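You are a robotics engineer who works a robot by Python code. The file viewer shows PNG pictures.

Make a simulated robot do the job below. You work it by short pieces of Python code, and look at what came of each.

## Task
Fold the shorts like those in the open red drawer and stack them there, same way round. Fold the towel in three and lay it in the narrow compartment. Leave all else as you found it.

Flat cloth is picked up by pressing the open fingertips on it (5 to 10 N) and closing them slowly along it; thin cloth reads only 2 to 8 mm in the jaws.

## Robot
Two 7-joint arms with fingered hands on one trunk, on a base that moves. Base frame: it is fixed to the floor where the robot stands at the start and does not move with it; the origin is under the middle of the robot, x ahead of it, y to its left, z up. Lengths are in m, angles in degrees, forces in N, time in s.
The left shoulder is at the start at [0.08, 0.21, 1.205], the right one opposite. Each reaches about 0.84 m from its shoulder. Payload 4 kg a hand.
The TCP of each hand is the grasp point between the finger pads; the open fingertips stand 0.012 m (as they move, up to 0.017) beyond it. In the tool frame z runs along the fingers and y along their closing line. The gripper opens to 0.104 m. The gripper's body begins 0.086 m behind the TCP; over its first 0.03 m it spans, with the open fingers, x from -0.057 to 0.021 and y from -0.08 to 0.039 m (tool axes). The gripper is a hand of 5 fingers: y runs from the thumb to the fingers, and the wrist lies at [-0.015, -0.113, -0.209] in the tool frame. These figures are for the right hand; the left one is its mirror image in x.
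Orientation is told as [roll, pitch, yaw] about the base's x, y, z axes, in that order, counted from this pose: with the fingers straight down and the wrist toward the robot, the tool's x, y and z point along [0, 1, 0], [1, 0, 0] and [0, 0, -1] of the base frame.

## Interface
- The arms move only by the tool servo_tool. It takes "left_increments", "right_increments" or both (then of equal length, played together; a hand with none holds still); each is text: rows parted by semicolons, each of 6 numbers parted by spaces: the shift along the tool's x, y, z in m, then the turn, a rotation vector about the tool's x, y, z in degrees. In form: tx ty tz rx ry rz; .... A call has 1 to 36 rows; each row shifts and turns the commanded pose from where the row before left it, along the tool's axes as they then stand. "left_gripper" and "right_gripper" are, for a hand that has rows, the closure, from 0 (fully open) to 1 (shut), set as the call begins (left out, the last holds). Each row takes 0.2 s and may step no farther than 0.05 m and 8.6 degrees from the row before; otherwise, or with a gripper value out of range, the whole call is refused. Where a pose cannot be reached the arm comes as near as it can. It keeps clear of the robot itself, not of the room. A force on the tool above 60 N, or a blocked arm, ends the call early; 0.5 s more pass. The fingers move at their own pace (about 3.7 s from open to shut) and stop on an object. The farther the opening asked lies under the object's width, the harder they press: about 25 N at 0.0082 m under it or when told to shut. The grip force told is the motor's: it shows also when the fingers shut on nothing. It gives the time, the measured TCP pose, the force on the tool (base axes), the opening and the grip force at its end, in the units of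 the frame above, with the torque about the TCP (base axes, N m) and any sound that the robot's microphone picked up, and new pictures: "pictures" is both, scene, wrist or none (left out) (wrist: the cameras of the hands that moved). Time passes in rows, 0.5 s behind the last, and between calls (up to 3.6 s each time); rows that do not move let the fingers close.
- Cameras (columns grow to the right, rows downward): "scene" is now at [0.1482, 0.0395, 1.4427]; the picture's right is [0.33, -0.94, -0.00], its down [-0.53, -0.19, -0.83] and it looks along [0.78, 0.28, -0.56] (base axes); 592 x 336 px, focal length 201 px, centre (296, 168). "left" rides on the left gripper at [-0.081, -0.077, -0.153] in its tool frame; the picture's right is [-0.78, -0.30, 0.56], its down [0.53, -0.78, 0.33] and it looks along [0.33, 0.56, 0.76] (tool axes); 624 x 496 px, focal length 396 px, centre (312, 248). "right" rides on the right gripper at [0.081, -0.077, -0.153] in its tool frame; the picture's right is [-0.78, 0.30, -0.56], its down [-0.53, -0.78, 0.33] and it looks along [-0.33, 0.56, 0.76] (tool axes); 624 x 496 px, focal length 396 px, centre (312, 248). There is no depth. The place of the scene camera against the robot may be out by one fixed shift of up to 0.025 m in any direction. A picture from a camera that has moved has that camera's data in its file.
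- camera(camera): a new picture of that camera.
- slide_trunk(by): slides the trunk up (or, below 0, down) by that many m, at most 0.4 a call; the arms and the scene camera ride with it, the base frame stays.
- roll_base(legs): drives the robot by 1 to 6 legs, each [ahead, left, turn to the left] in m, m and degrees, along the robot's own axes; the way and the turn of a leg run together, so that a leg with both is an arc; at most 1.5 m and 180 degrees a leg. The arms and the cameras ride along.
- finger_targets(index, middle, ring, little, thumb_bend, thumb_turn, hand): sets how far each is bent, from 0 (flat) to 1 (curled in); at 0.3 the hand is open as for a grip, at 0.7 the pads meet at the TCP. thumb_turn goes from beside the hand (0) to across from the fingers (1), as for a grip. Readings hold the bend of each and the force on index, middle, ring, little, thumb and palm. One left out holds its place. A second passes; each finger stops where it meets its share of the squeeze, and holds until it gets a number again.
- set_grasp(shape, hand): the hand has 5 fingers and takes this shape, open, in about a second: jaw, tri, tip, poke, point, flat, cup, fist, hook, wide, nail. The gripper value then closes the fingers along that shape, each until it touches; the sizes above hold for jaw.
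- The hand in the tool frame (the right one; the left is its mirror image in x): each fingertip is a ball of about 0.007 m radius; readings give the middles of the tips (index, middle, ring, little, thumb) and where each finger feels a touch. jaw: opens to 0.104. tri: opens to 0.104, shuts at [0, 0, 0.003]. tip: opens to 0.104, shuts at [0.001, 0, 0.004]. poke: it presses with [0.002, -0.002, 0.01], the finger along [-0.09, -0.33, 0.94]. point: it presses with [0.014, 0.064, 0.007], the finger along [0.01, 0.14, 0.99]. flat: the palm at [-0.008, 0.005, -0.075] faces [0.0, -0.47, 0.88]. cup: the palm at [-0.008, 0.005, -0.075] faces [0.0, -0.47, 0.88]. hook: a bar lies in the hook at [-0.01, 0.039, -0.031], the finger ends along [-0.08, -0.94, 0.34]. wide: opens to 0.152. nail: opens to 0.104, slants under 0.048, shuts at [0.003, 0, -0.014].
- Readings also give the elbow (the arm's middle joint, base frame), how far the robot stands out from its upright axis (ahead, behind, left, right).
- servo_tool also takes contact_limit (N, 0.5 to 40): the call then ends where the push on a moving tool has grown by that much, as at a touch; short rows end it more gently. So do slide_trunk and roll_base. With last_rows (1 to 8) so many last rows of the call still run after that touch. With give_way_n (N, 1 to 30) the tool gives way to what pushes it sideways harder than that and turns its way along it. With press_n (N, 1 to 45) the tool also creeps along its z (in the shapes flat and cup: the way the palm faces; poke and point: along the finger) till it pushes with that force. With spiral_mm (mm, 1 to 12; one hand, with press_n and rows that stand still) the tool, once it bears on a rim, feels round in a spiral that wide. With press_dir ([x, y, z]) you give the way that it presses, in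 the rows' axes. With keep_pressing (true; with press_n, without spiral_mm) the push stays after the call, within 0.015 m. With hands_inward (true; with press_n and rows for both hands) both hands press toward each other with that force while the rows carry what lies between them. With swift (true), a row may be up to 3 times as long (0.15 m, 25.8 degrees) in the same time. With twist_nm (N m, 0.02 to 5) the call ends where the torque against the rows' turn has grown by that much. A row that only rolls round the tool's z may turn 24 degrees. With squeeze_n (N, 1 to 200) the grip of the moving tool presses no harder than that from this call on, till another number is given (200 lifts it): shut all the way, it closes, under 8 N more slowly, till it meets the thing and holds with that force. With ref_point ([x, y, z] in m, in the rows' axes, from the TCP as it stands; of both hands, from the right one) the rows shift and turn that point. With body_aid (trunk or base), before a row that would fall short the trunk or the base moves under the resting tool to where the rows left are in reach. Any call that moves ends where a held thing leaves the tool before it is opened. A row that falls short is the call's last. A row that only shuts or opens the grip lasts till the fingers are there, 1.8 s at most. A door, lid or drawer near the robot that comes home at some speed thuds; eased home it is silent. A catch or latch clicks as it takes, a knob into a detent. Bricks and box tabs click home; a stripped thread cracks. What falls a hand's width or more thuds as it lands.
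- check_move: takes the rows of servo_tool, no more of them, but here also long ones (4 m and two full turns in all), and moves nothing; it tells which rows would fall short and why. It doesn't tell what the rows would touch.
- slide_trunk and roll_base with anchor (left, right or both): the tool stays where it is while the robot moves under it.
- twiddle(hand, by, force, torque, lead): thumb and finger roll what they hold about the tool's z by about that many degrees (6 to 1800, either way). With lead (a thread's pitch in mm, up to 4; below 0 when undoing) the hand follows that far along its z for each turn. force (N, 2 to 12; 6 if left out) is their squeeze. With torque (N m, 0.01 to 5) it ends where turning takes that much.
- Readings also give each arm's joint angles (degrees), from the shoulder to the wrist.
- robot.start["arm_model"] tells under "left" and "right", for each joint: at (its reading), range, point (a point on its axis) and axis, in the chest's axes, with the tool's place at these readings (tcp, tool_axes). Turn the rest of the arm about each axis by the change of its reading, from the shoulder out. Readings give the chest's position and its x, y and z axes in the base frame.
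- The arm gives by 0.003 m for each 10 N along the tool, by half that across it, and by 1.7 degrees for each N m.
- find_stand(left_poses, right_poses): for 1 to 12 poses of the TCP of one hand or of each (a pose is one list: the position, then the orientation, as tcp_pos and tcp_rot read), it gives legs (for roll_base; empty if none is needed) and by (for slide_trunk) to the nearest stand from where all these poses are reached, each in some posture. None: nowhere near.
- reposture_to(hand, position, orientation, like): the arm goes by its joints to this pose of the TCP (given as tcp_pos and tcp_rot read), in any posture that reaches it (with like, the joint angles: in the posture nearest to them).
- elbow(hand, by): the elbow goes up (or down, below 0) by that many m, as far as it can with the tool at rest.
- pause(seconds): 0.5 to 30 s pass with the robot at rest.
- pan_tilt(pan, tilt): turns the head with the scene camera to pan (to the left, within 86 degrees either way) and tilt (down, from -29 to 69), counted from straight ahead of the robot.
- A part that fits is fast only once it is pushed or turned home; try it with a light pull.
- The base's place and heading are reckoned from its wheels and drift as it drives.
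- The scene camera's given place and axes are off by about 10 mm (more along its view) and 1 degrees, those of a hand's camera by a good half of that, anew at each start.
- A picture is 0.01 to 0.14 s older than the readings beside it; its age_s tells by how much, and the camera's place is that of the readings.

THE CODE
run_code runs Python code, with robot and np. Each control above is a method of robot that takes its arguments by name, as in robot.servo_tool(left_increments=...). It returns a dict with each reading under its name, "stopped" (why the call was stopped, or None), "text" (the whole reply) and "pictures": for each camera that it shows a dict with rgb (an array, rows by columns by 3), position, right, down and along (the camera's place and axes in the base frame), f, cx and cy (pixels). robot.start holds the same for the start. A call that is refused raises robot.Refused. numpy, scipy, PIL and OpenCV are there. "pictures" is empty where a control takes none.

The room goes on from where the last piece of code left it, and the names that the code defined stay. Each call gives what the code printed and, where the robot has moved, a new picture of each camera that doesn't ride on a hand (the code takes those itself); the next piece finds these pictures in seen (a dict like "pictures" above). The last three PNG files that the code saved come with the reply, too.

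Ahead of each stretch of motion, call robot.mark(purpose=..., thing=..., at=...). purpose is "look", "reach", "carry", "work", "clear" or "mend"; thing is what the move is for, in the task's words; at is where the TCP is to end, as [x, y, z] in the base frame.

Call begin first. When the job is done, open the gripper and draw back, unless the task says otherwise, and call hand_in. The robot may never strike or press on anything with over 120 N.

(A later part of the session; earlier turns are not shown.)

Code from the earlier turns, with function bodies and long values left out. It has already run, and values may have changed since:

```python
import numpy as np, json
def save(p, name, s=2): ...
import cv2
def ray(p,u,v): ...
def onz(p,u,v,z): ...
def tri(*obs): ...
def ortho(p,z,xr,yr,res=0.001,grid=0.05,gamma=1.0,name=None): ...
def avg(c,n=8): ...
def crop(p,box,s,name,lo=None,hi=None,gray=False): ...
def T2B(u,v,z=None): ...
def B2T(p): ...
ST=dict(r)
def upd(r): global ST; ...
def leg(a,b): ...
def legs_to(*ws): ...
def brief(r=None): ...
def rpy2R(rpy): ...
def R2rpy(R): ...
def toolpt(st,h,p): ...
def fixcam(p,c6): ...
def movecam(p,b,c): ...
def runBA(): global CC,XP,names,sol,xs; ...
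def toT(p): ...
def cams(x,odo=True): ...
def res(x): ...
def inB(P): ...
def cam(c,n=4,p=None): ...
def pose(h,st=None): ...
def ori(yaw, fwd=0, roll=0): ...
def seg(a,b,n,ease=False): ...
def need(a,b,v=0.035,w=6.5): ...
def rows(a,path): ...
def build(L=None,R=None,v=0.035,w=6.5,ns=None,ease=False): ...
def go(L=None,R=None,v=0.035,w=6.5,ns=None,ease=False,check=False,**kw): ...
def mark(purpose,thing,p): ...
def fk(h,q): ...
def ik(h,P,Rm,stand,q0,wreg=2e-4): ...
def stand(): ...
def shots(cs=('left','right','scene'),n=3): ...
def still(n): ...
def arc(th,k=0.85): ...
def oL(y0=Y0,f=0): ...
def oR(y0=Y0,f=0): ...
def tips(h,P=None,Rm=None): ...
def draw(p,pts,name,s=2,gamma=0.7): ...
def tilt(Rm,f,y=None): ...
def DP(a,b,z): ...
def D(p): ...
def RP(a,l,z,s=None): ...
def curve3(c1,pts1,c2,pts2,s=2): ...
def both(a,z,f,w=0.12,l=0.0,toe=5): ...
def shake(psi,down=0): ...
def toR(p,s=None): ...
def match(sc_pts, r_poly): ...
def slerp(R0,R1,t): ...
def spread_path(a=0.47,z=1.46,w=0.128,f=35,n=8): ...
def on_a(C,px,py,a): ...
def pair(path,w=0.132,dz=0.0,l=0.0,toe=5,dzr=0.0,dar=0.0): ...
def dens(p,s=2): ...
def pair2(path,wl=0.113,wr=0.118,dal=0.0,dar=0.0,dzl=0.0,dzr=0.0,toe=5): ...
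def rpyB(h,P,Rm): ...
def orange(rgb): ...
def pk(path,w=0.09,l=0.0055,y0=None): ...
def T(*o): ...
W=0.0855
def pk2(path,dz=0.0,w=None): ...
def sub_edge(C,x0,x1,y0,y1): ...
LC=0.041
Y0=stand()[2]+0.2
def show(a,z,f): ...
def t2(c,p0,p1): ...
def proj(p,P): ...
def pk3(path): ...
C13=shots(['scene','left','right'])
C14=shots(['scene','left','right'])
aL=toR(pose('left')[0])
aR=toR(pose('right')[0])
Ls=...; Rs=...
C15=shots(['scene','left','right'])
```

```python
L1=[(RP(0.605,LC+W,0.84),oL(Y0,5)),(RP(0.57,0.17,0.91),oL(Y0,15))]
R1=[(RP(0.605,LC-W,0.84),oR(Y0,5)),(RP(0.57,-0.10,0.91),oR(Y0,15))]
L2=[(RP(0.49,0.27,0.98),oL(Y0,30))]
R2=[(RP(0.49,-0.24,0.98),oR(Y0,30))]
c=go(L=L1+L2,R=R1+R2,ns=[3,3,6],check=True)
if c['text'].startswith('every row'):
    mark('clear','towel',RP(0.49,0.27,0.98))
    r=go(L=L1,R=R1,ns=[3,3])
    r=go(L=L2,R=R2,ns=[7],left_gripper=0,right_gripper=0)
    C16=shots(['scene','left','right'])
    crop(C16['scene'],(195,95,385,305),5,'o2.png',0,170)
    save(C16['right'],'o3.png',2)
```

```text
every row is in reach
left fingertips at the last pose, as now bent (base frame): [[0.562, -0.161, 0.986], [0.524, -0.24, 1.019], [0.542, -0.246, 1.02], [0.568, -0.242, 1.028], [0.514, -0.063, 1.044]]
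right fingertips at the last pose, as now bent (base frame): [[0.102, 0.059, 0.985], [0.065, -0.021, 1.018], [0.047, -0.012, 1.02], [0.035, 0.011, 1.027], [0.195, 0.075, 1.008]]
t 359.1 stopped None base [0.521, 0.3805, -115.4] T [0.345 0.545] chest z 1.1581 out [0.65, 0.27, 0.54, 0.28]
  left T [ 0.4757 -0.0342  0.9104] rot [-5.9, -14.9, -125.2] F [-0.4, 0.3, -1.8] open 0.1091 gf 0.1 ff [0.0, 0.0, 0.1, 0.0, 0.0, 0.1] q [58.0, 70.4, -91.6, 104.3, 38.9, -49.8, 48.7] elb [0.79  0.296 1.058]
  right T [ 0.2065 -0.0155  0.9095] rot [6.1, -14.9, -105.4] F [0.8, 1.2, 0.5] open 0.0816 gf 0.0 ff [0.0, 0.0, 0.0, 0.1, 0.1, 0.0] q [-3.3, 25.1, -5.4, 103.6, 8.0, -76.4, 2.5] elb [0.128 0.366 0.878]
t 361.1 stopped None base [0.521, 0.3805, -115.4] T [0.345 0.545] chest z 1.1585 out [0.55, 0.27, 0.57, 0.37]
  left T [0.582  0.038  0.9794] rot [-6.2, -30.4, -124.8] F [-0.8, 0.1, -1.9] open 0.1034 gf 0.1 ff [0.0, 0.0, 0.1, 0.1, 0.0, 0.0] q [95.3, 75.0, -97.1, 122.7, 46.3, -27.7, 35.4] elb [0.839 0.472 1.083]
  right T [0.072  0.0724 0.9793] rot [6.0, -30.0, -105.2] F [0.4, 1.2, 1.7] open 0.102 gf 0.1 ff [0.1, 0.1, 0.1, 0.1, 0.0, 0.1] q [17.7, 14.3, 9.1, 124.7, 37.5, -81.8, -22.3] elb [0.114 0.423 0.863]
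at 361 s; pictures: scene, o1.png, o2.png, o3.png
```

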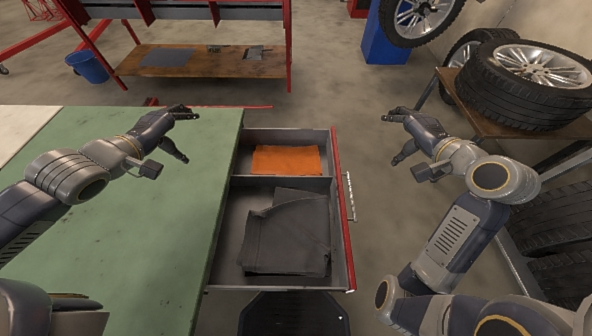

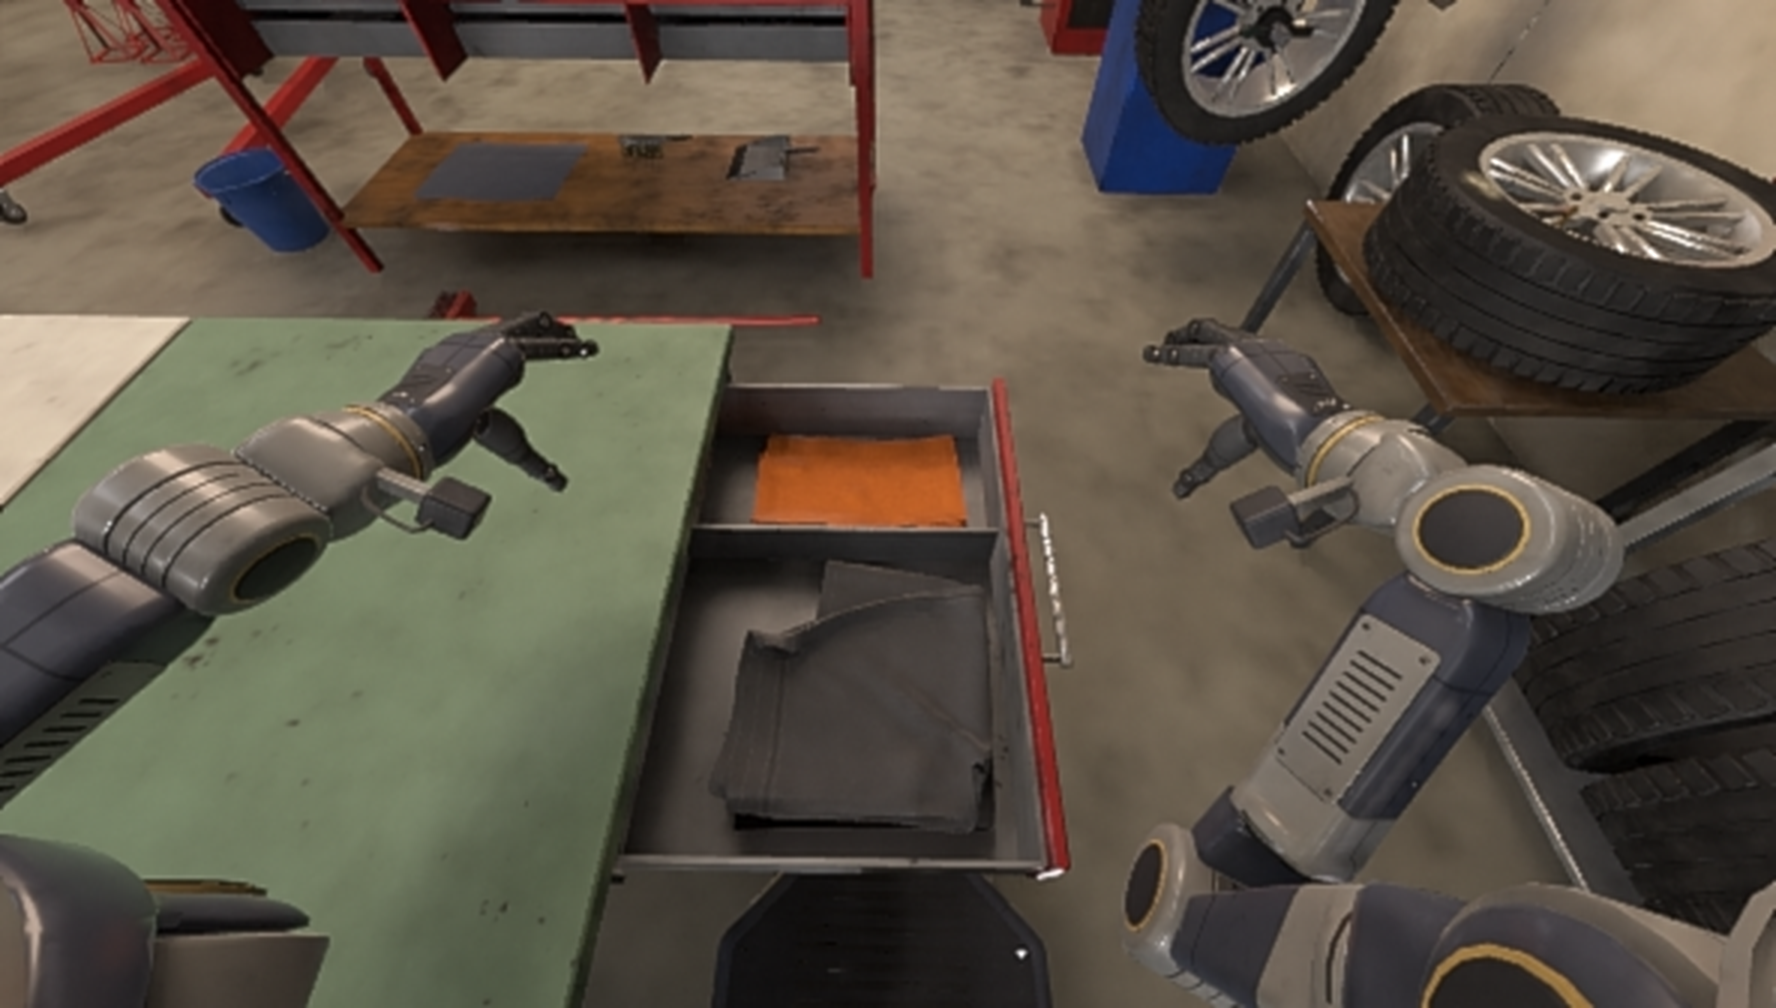

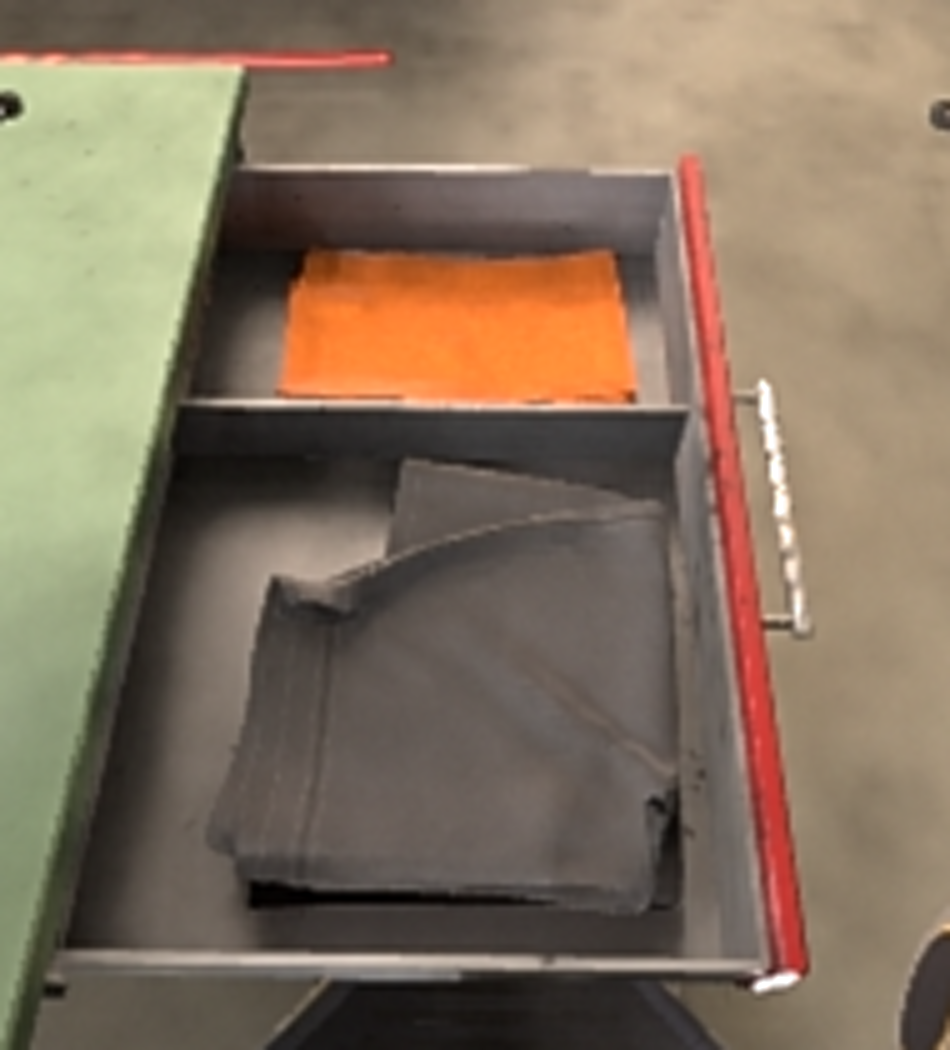

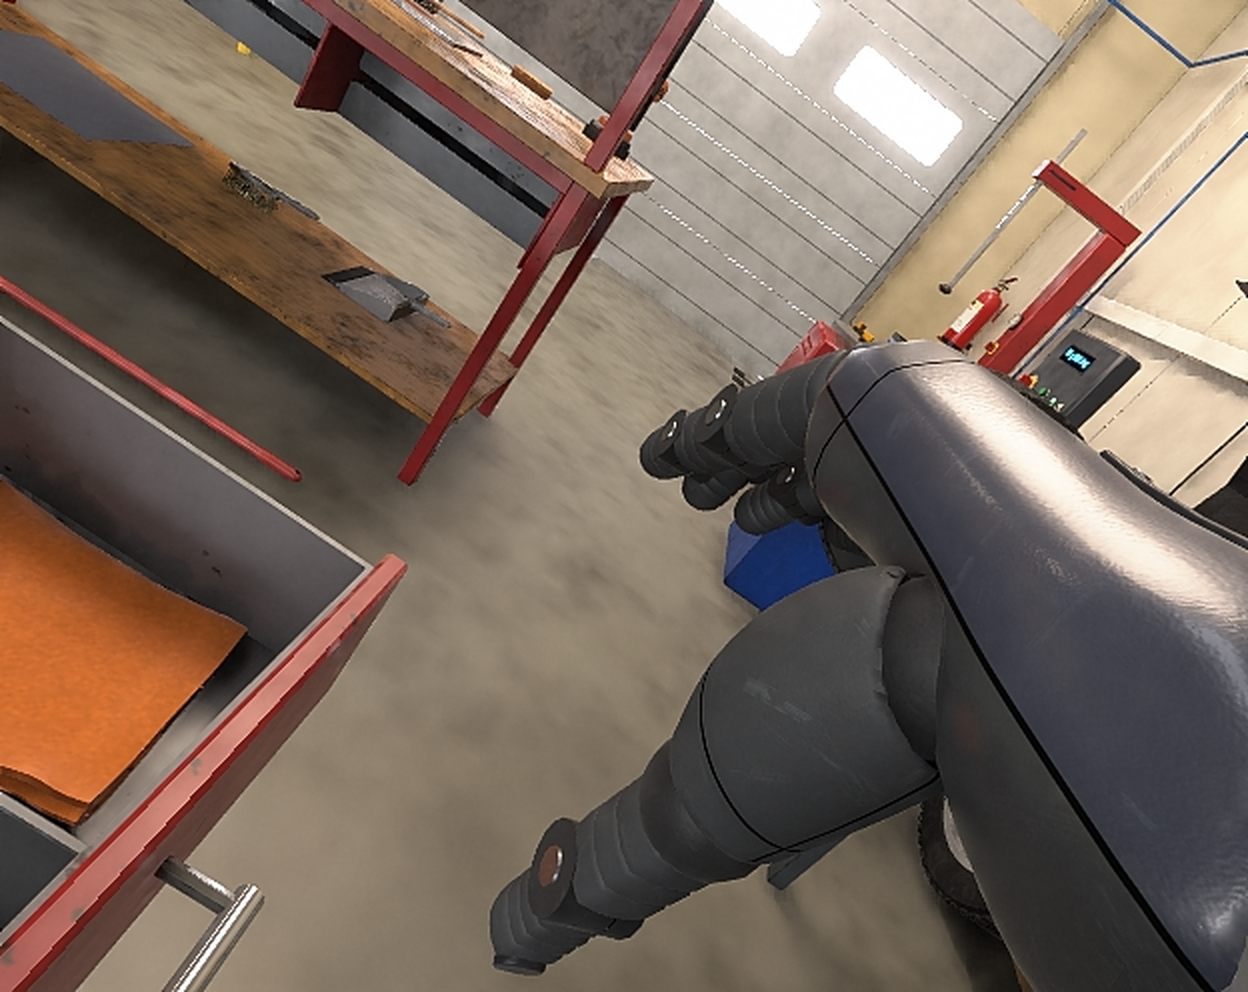

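```python
S=cam('scene',6)
a=np.asarray(S['rgb'],float); m=(a[...,0]>120)&(a[...,0]>1.5*a[...,1])&(a[...,1]>1.6*a[...,2])
m[:135]=0; m[185:]=0; m[:,:240]=0; m[:,328]=0; m[:,329:]=0
vs,us=np.nonzero(m); P=np.array([toR(onz(S,u,v,0.657)) for u,v in zip(us,vs)])
rect=cv2.minAreaRect(P[:,:2].astype(np.float32)); print('towel centre,size,angle',np.round(rect[0],3),np.round(rect[1],3),round(rect[2],1))
save(C16['left'],'o1.png',2)
crop(S,(225,175,345,290),8,'o2.png',10,120)
```

```text
towel centre,size,angle [0.656 0.043] [0.147 0.29 ] 2.6
at 361 s; pictures: o1.png, o2.png
```

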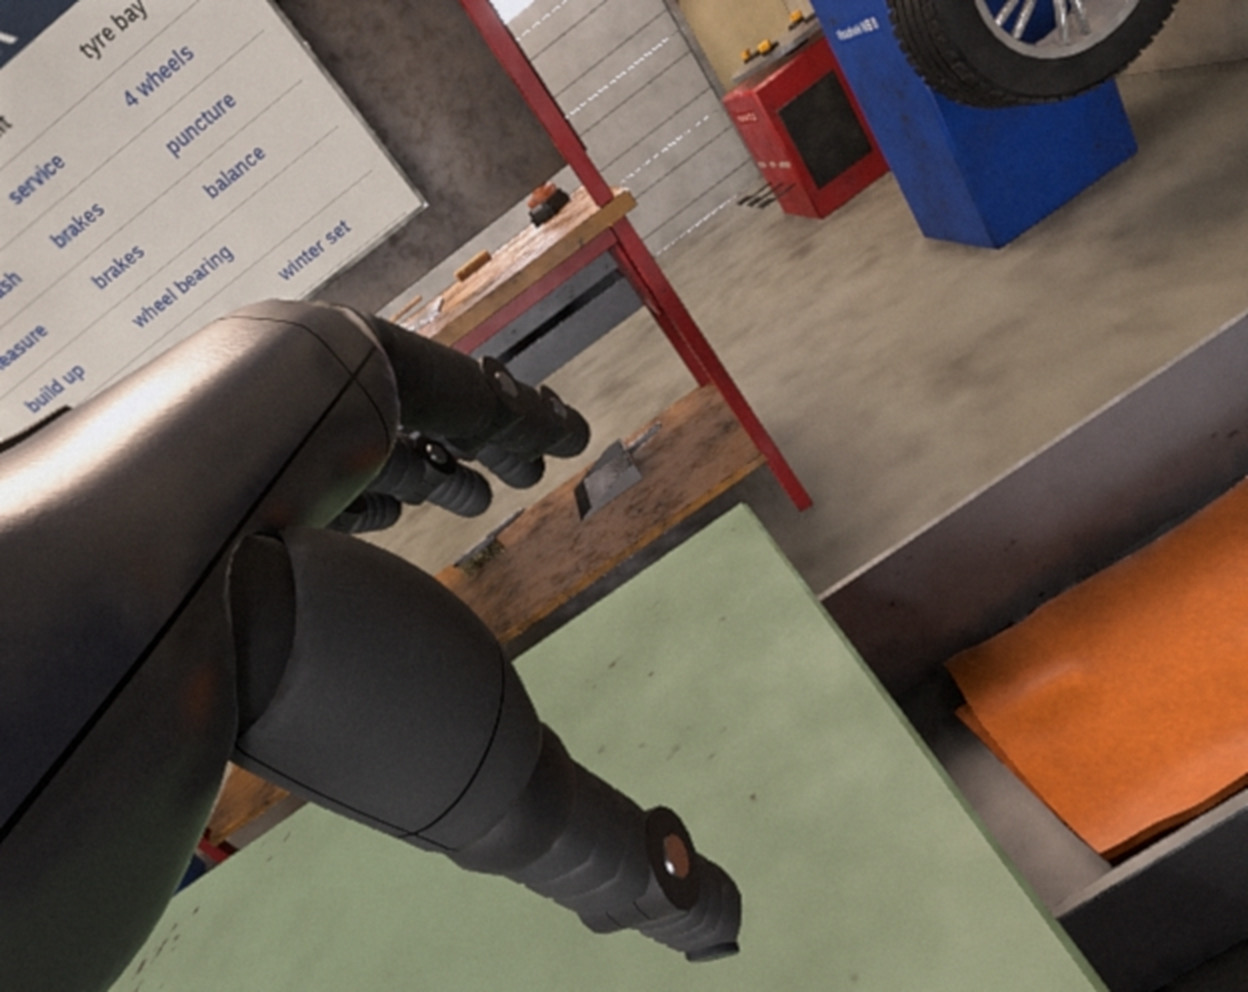

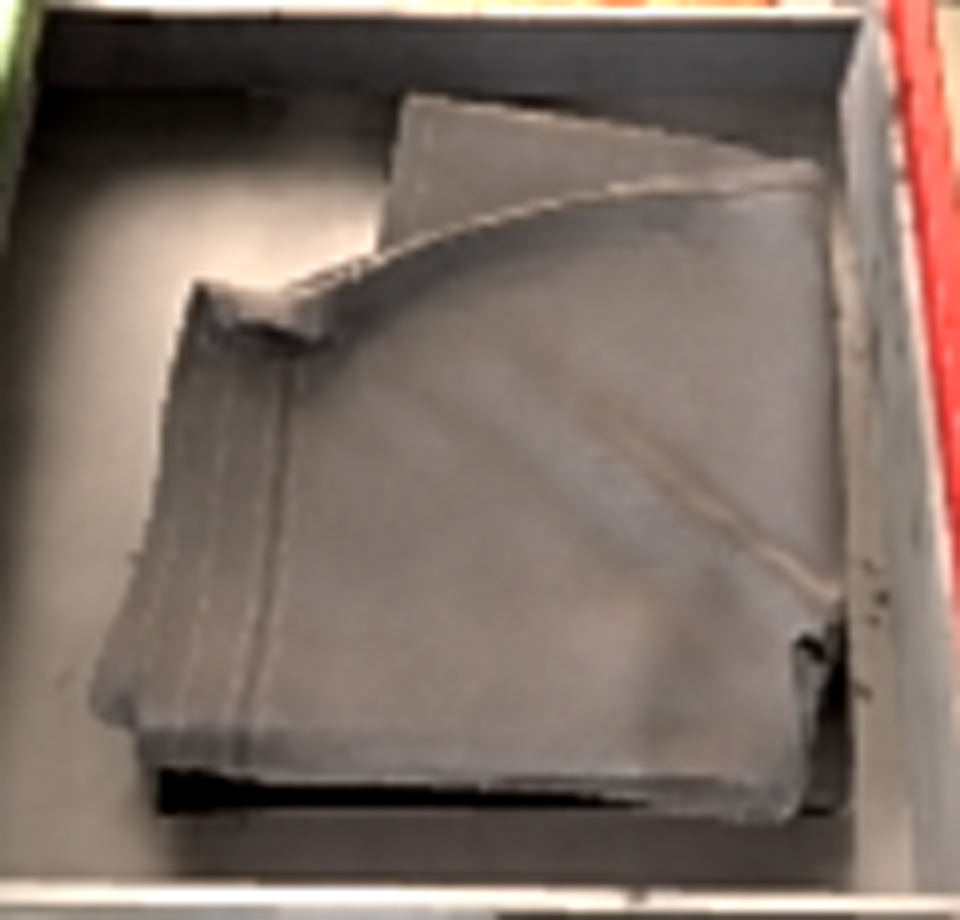

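Request:
hand_in()

```text
Handed in.
```

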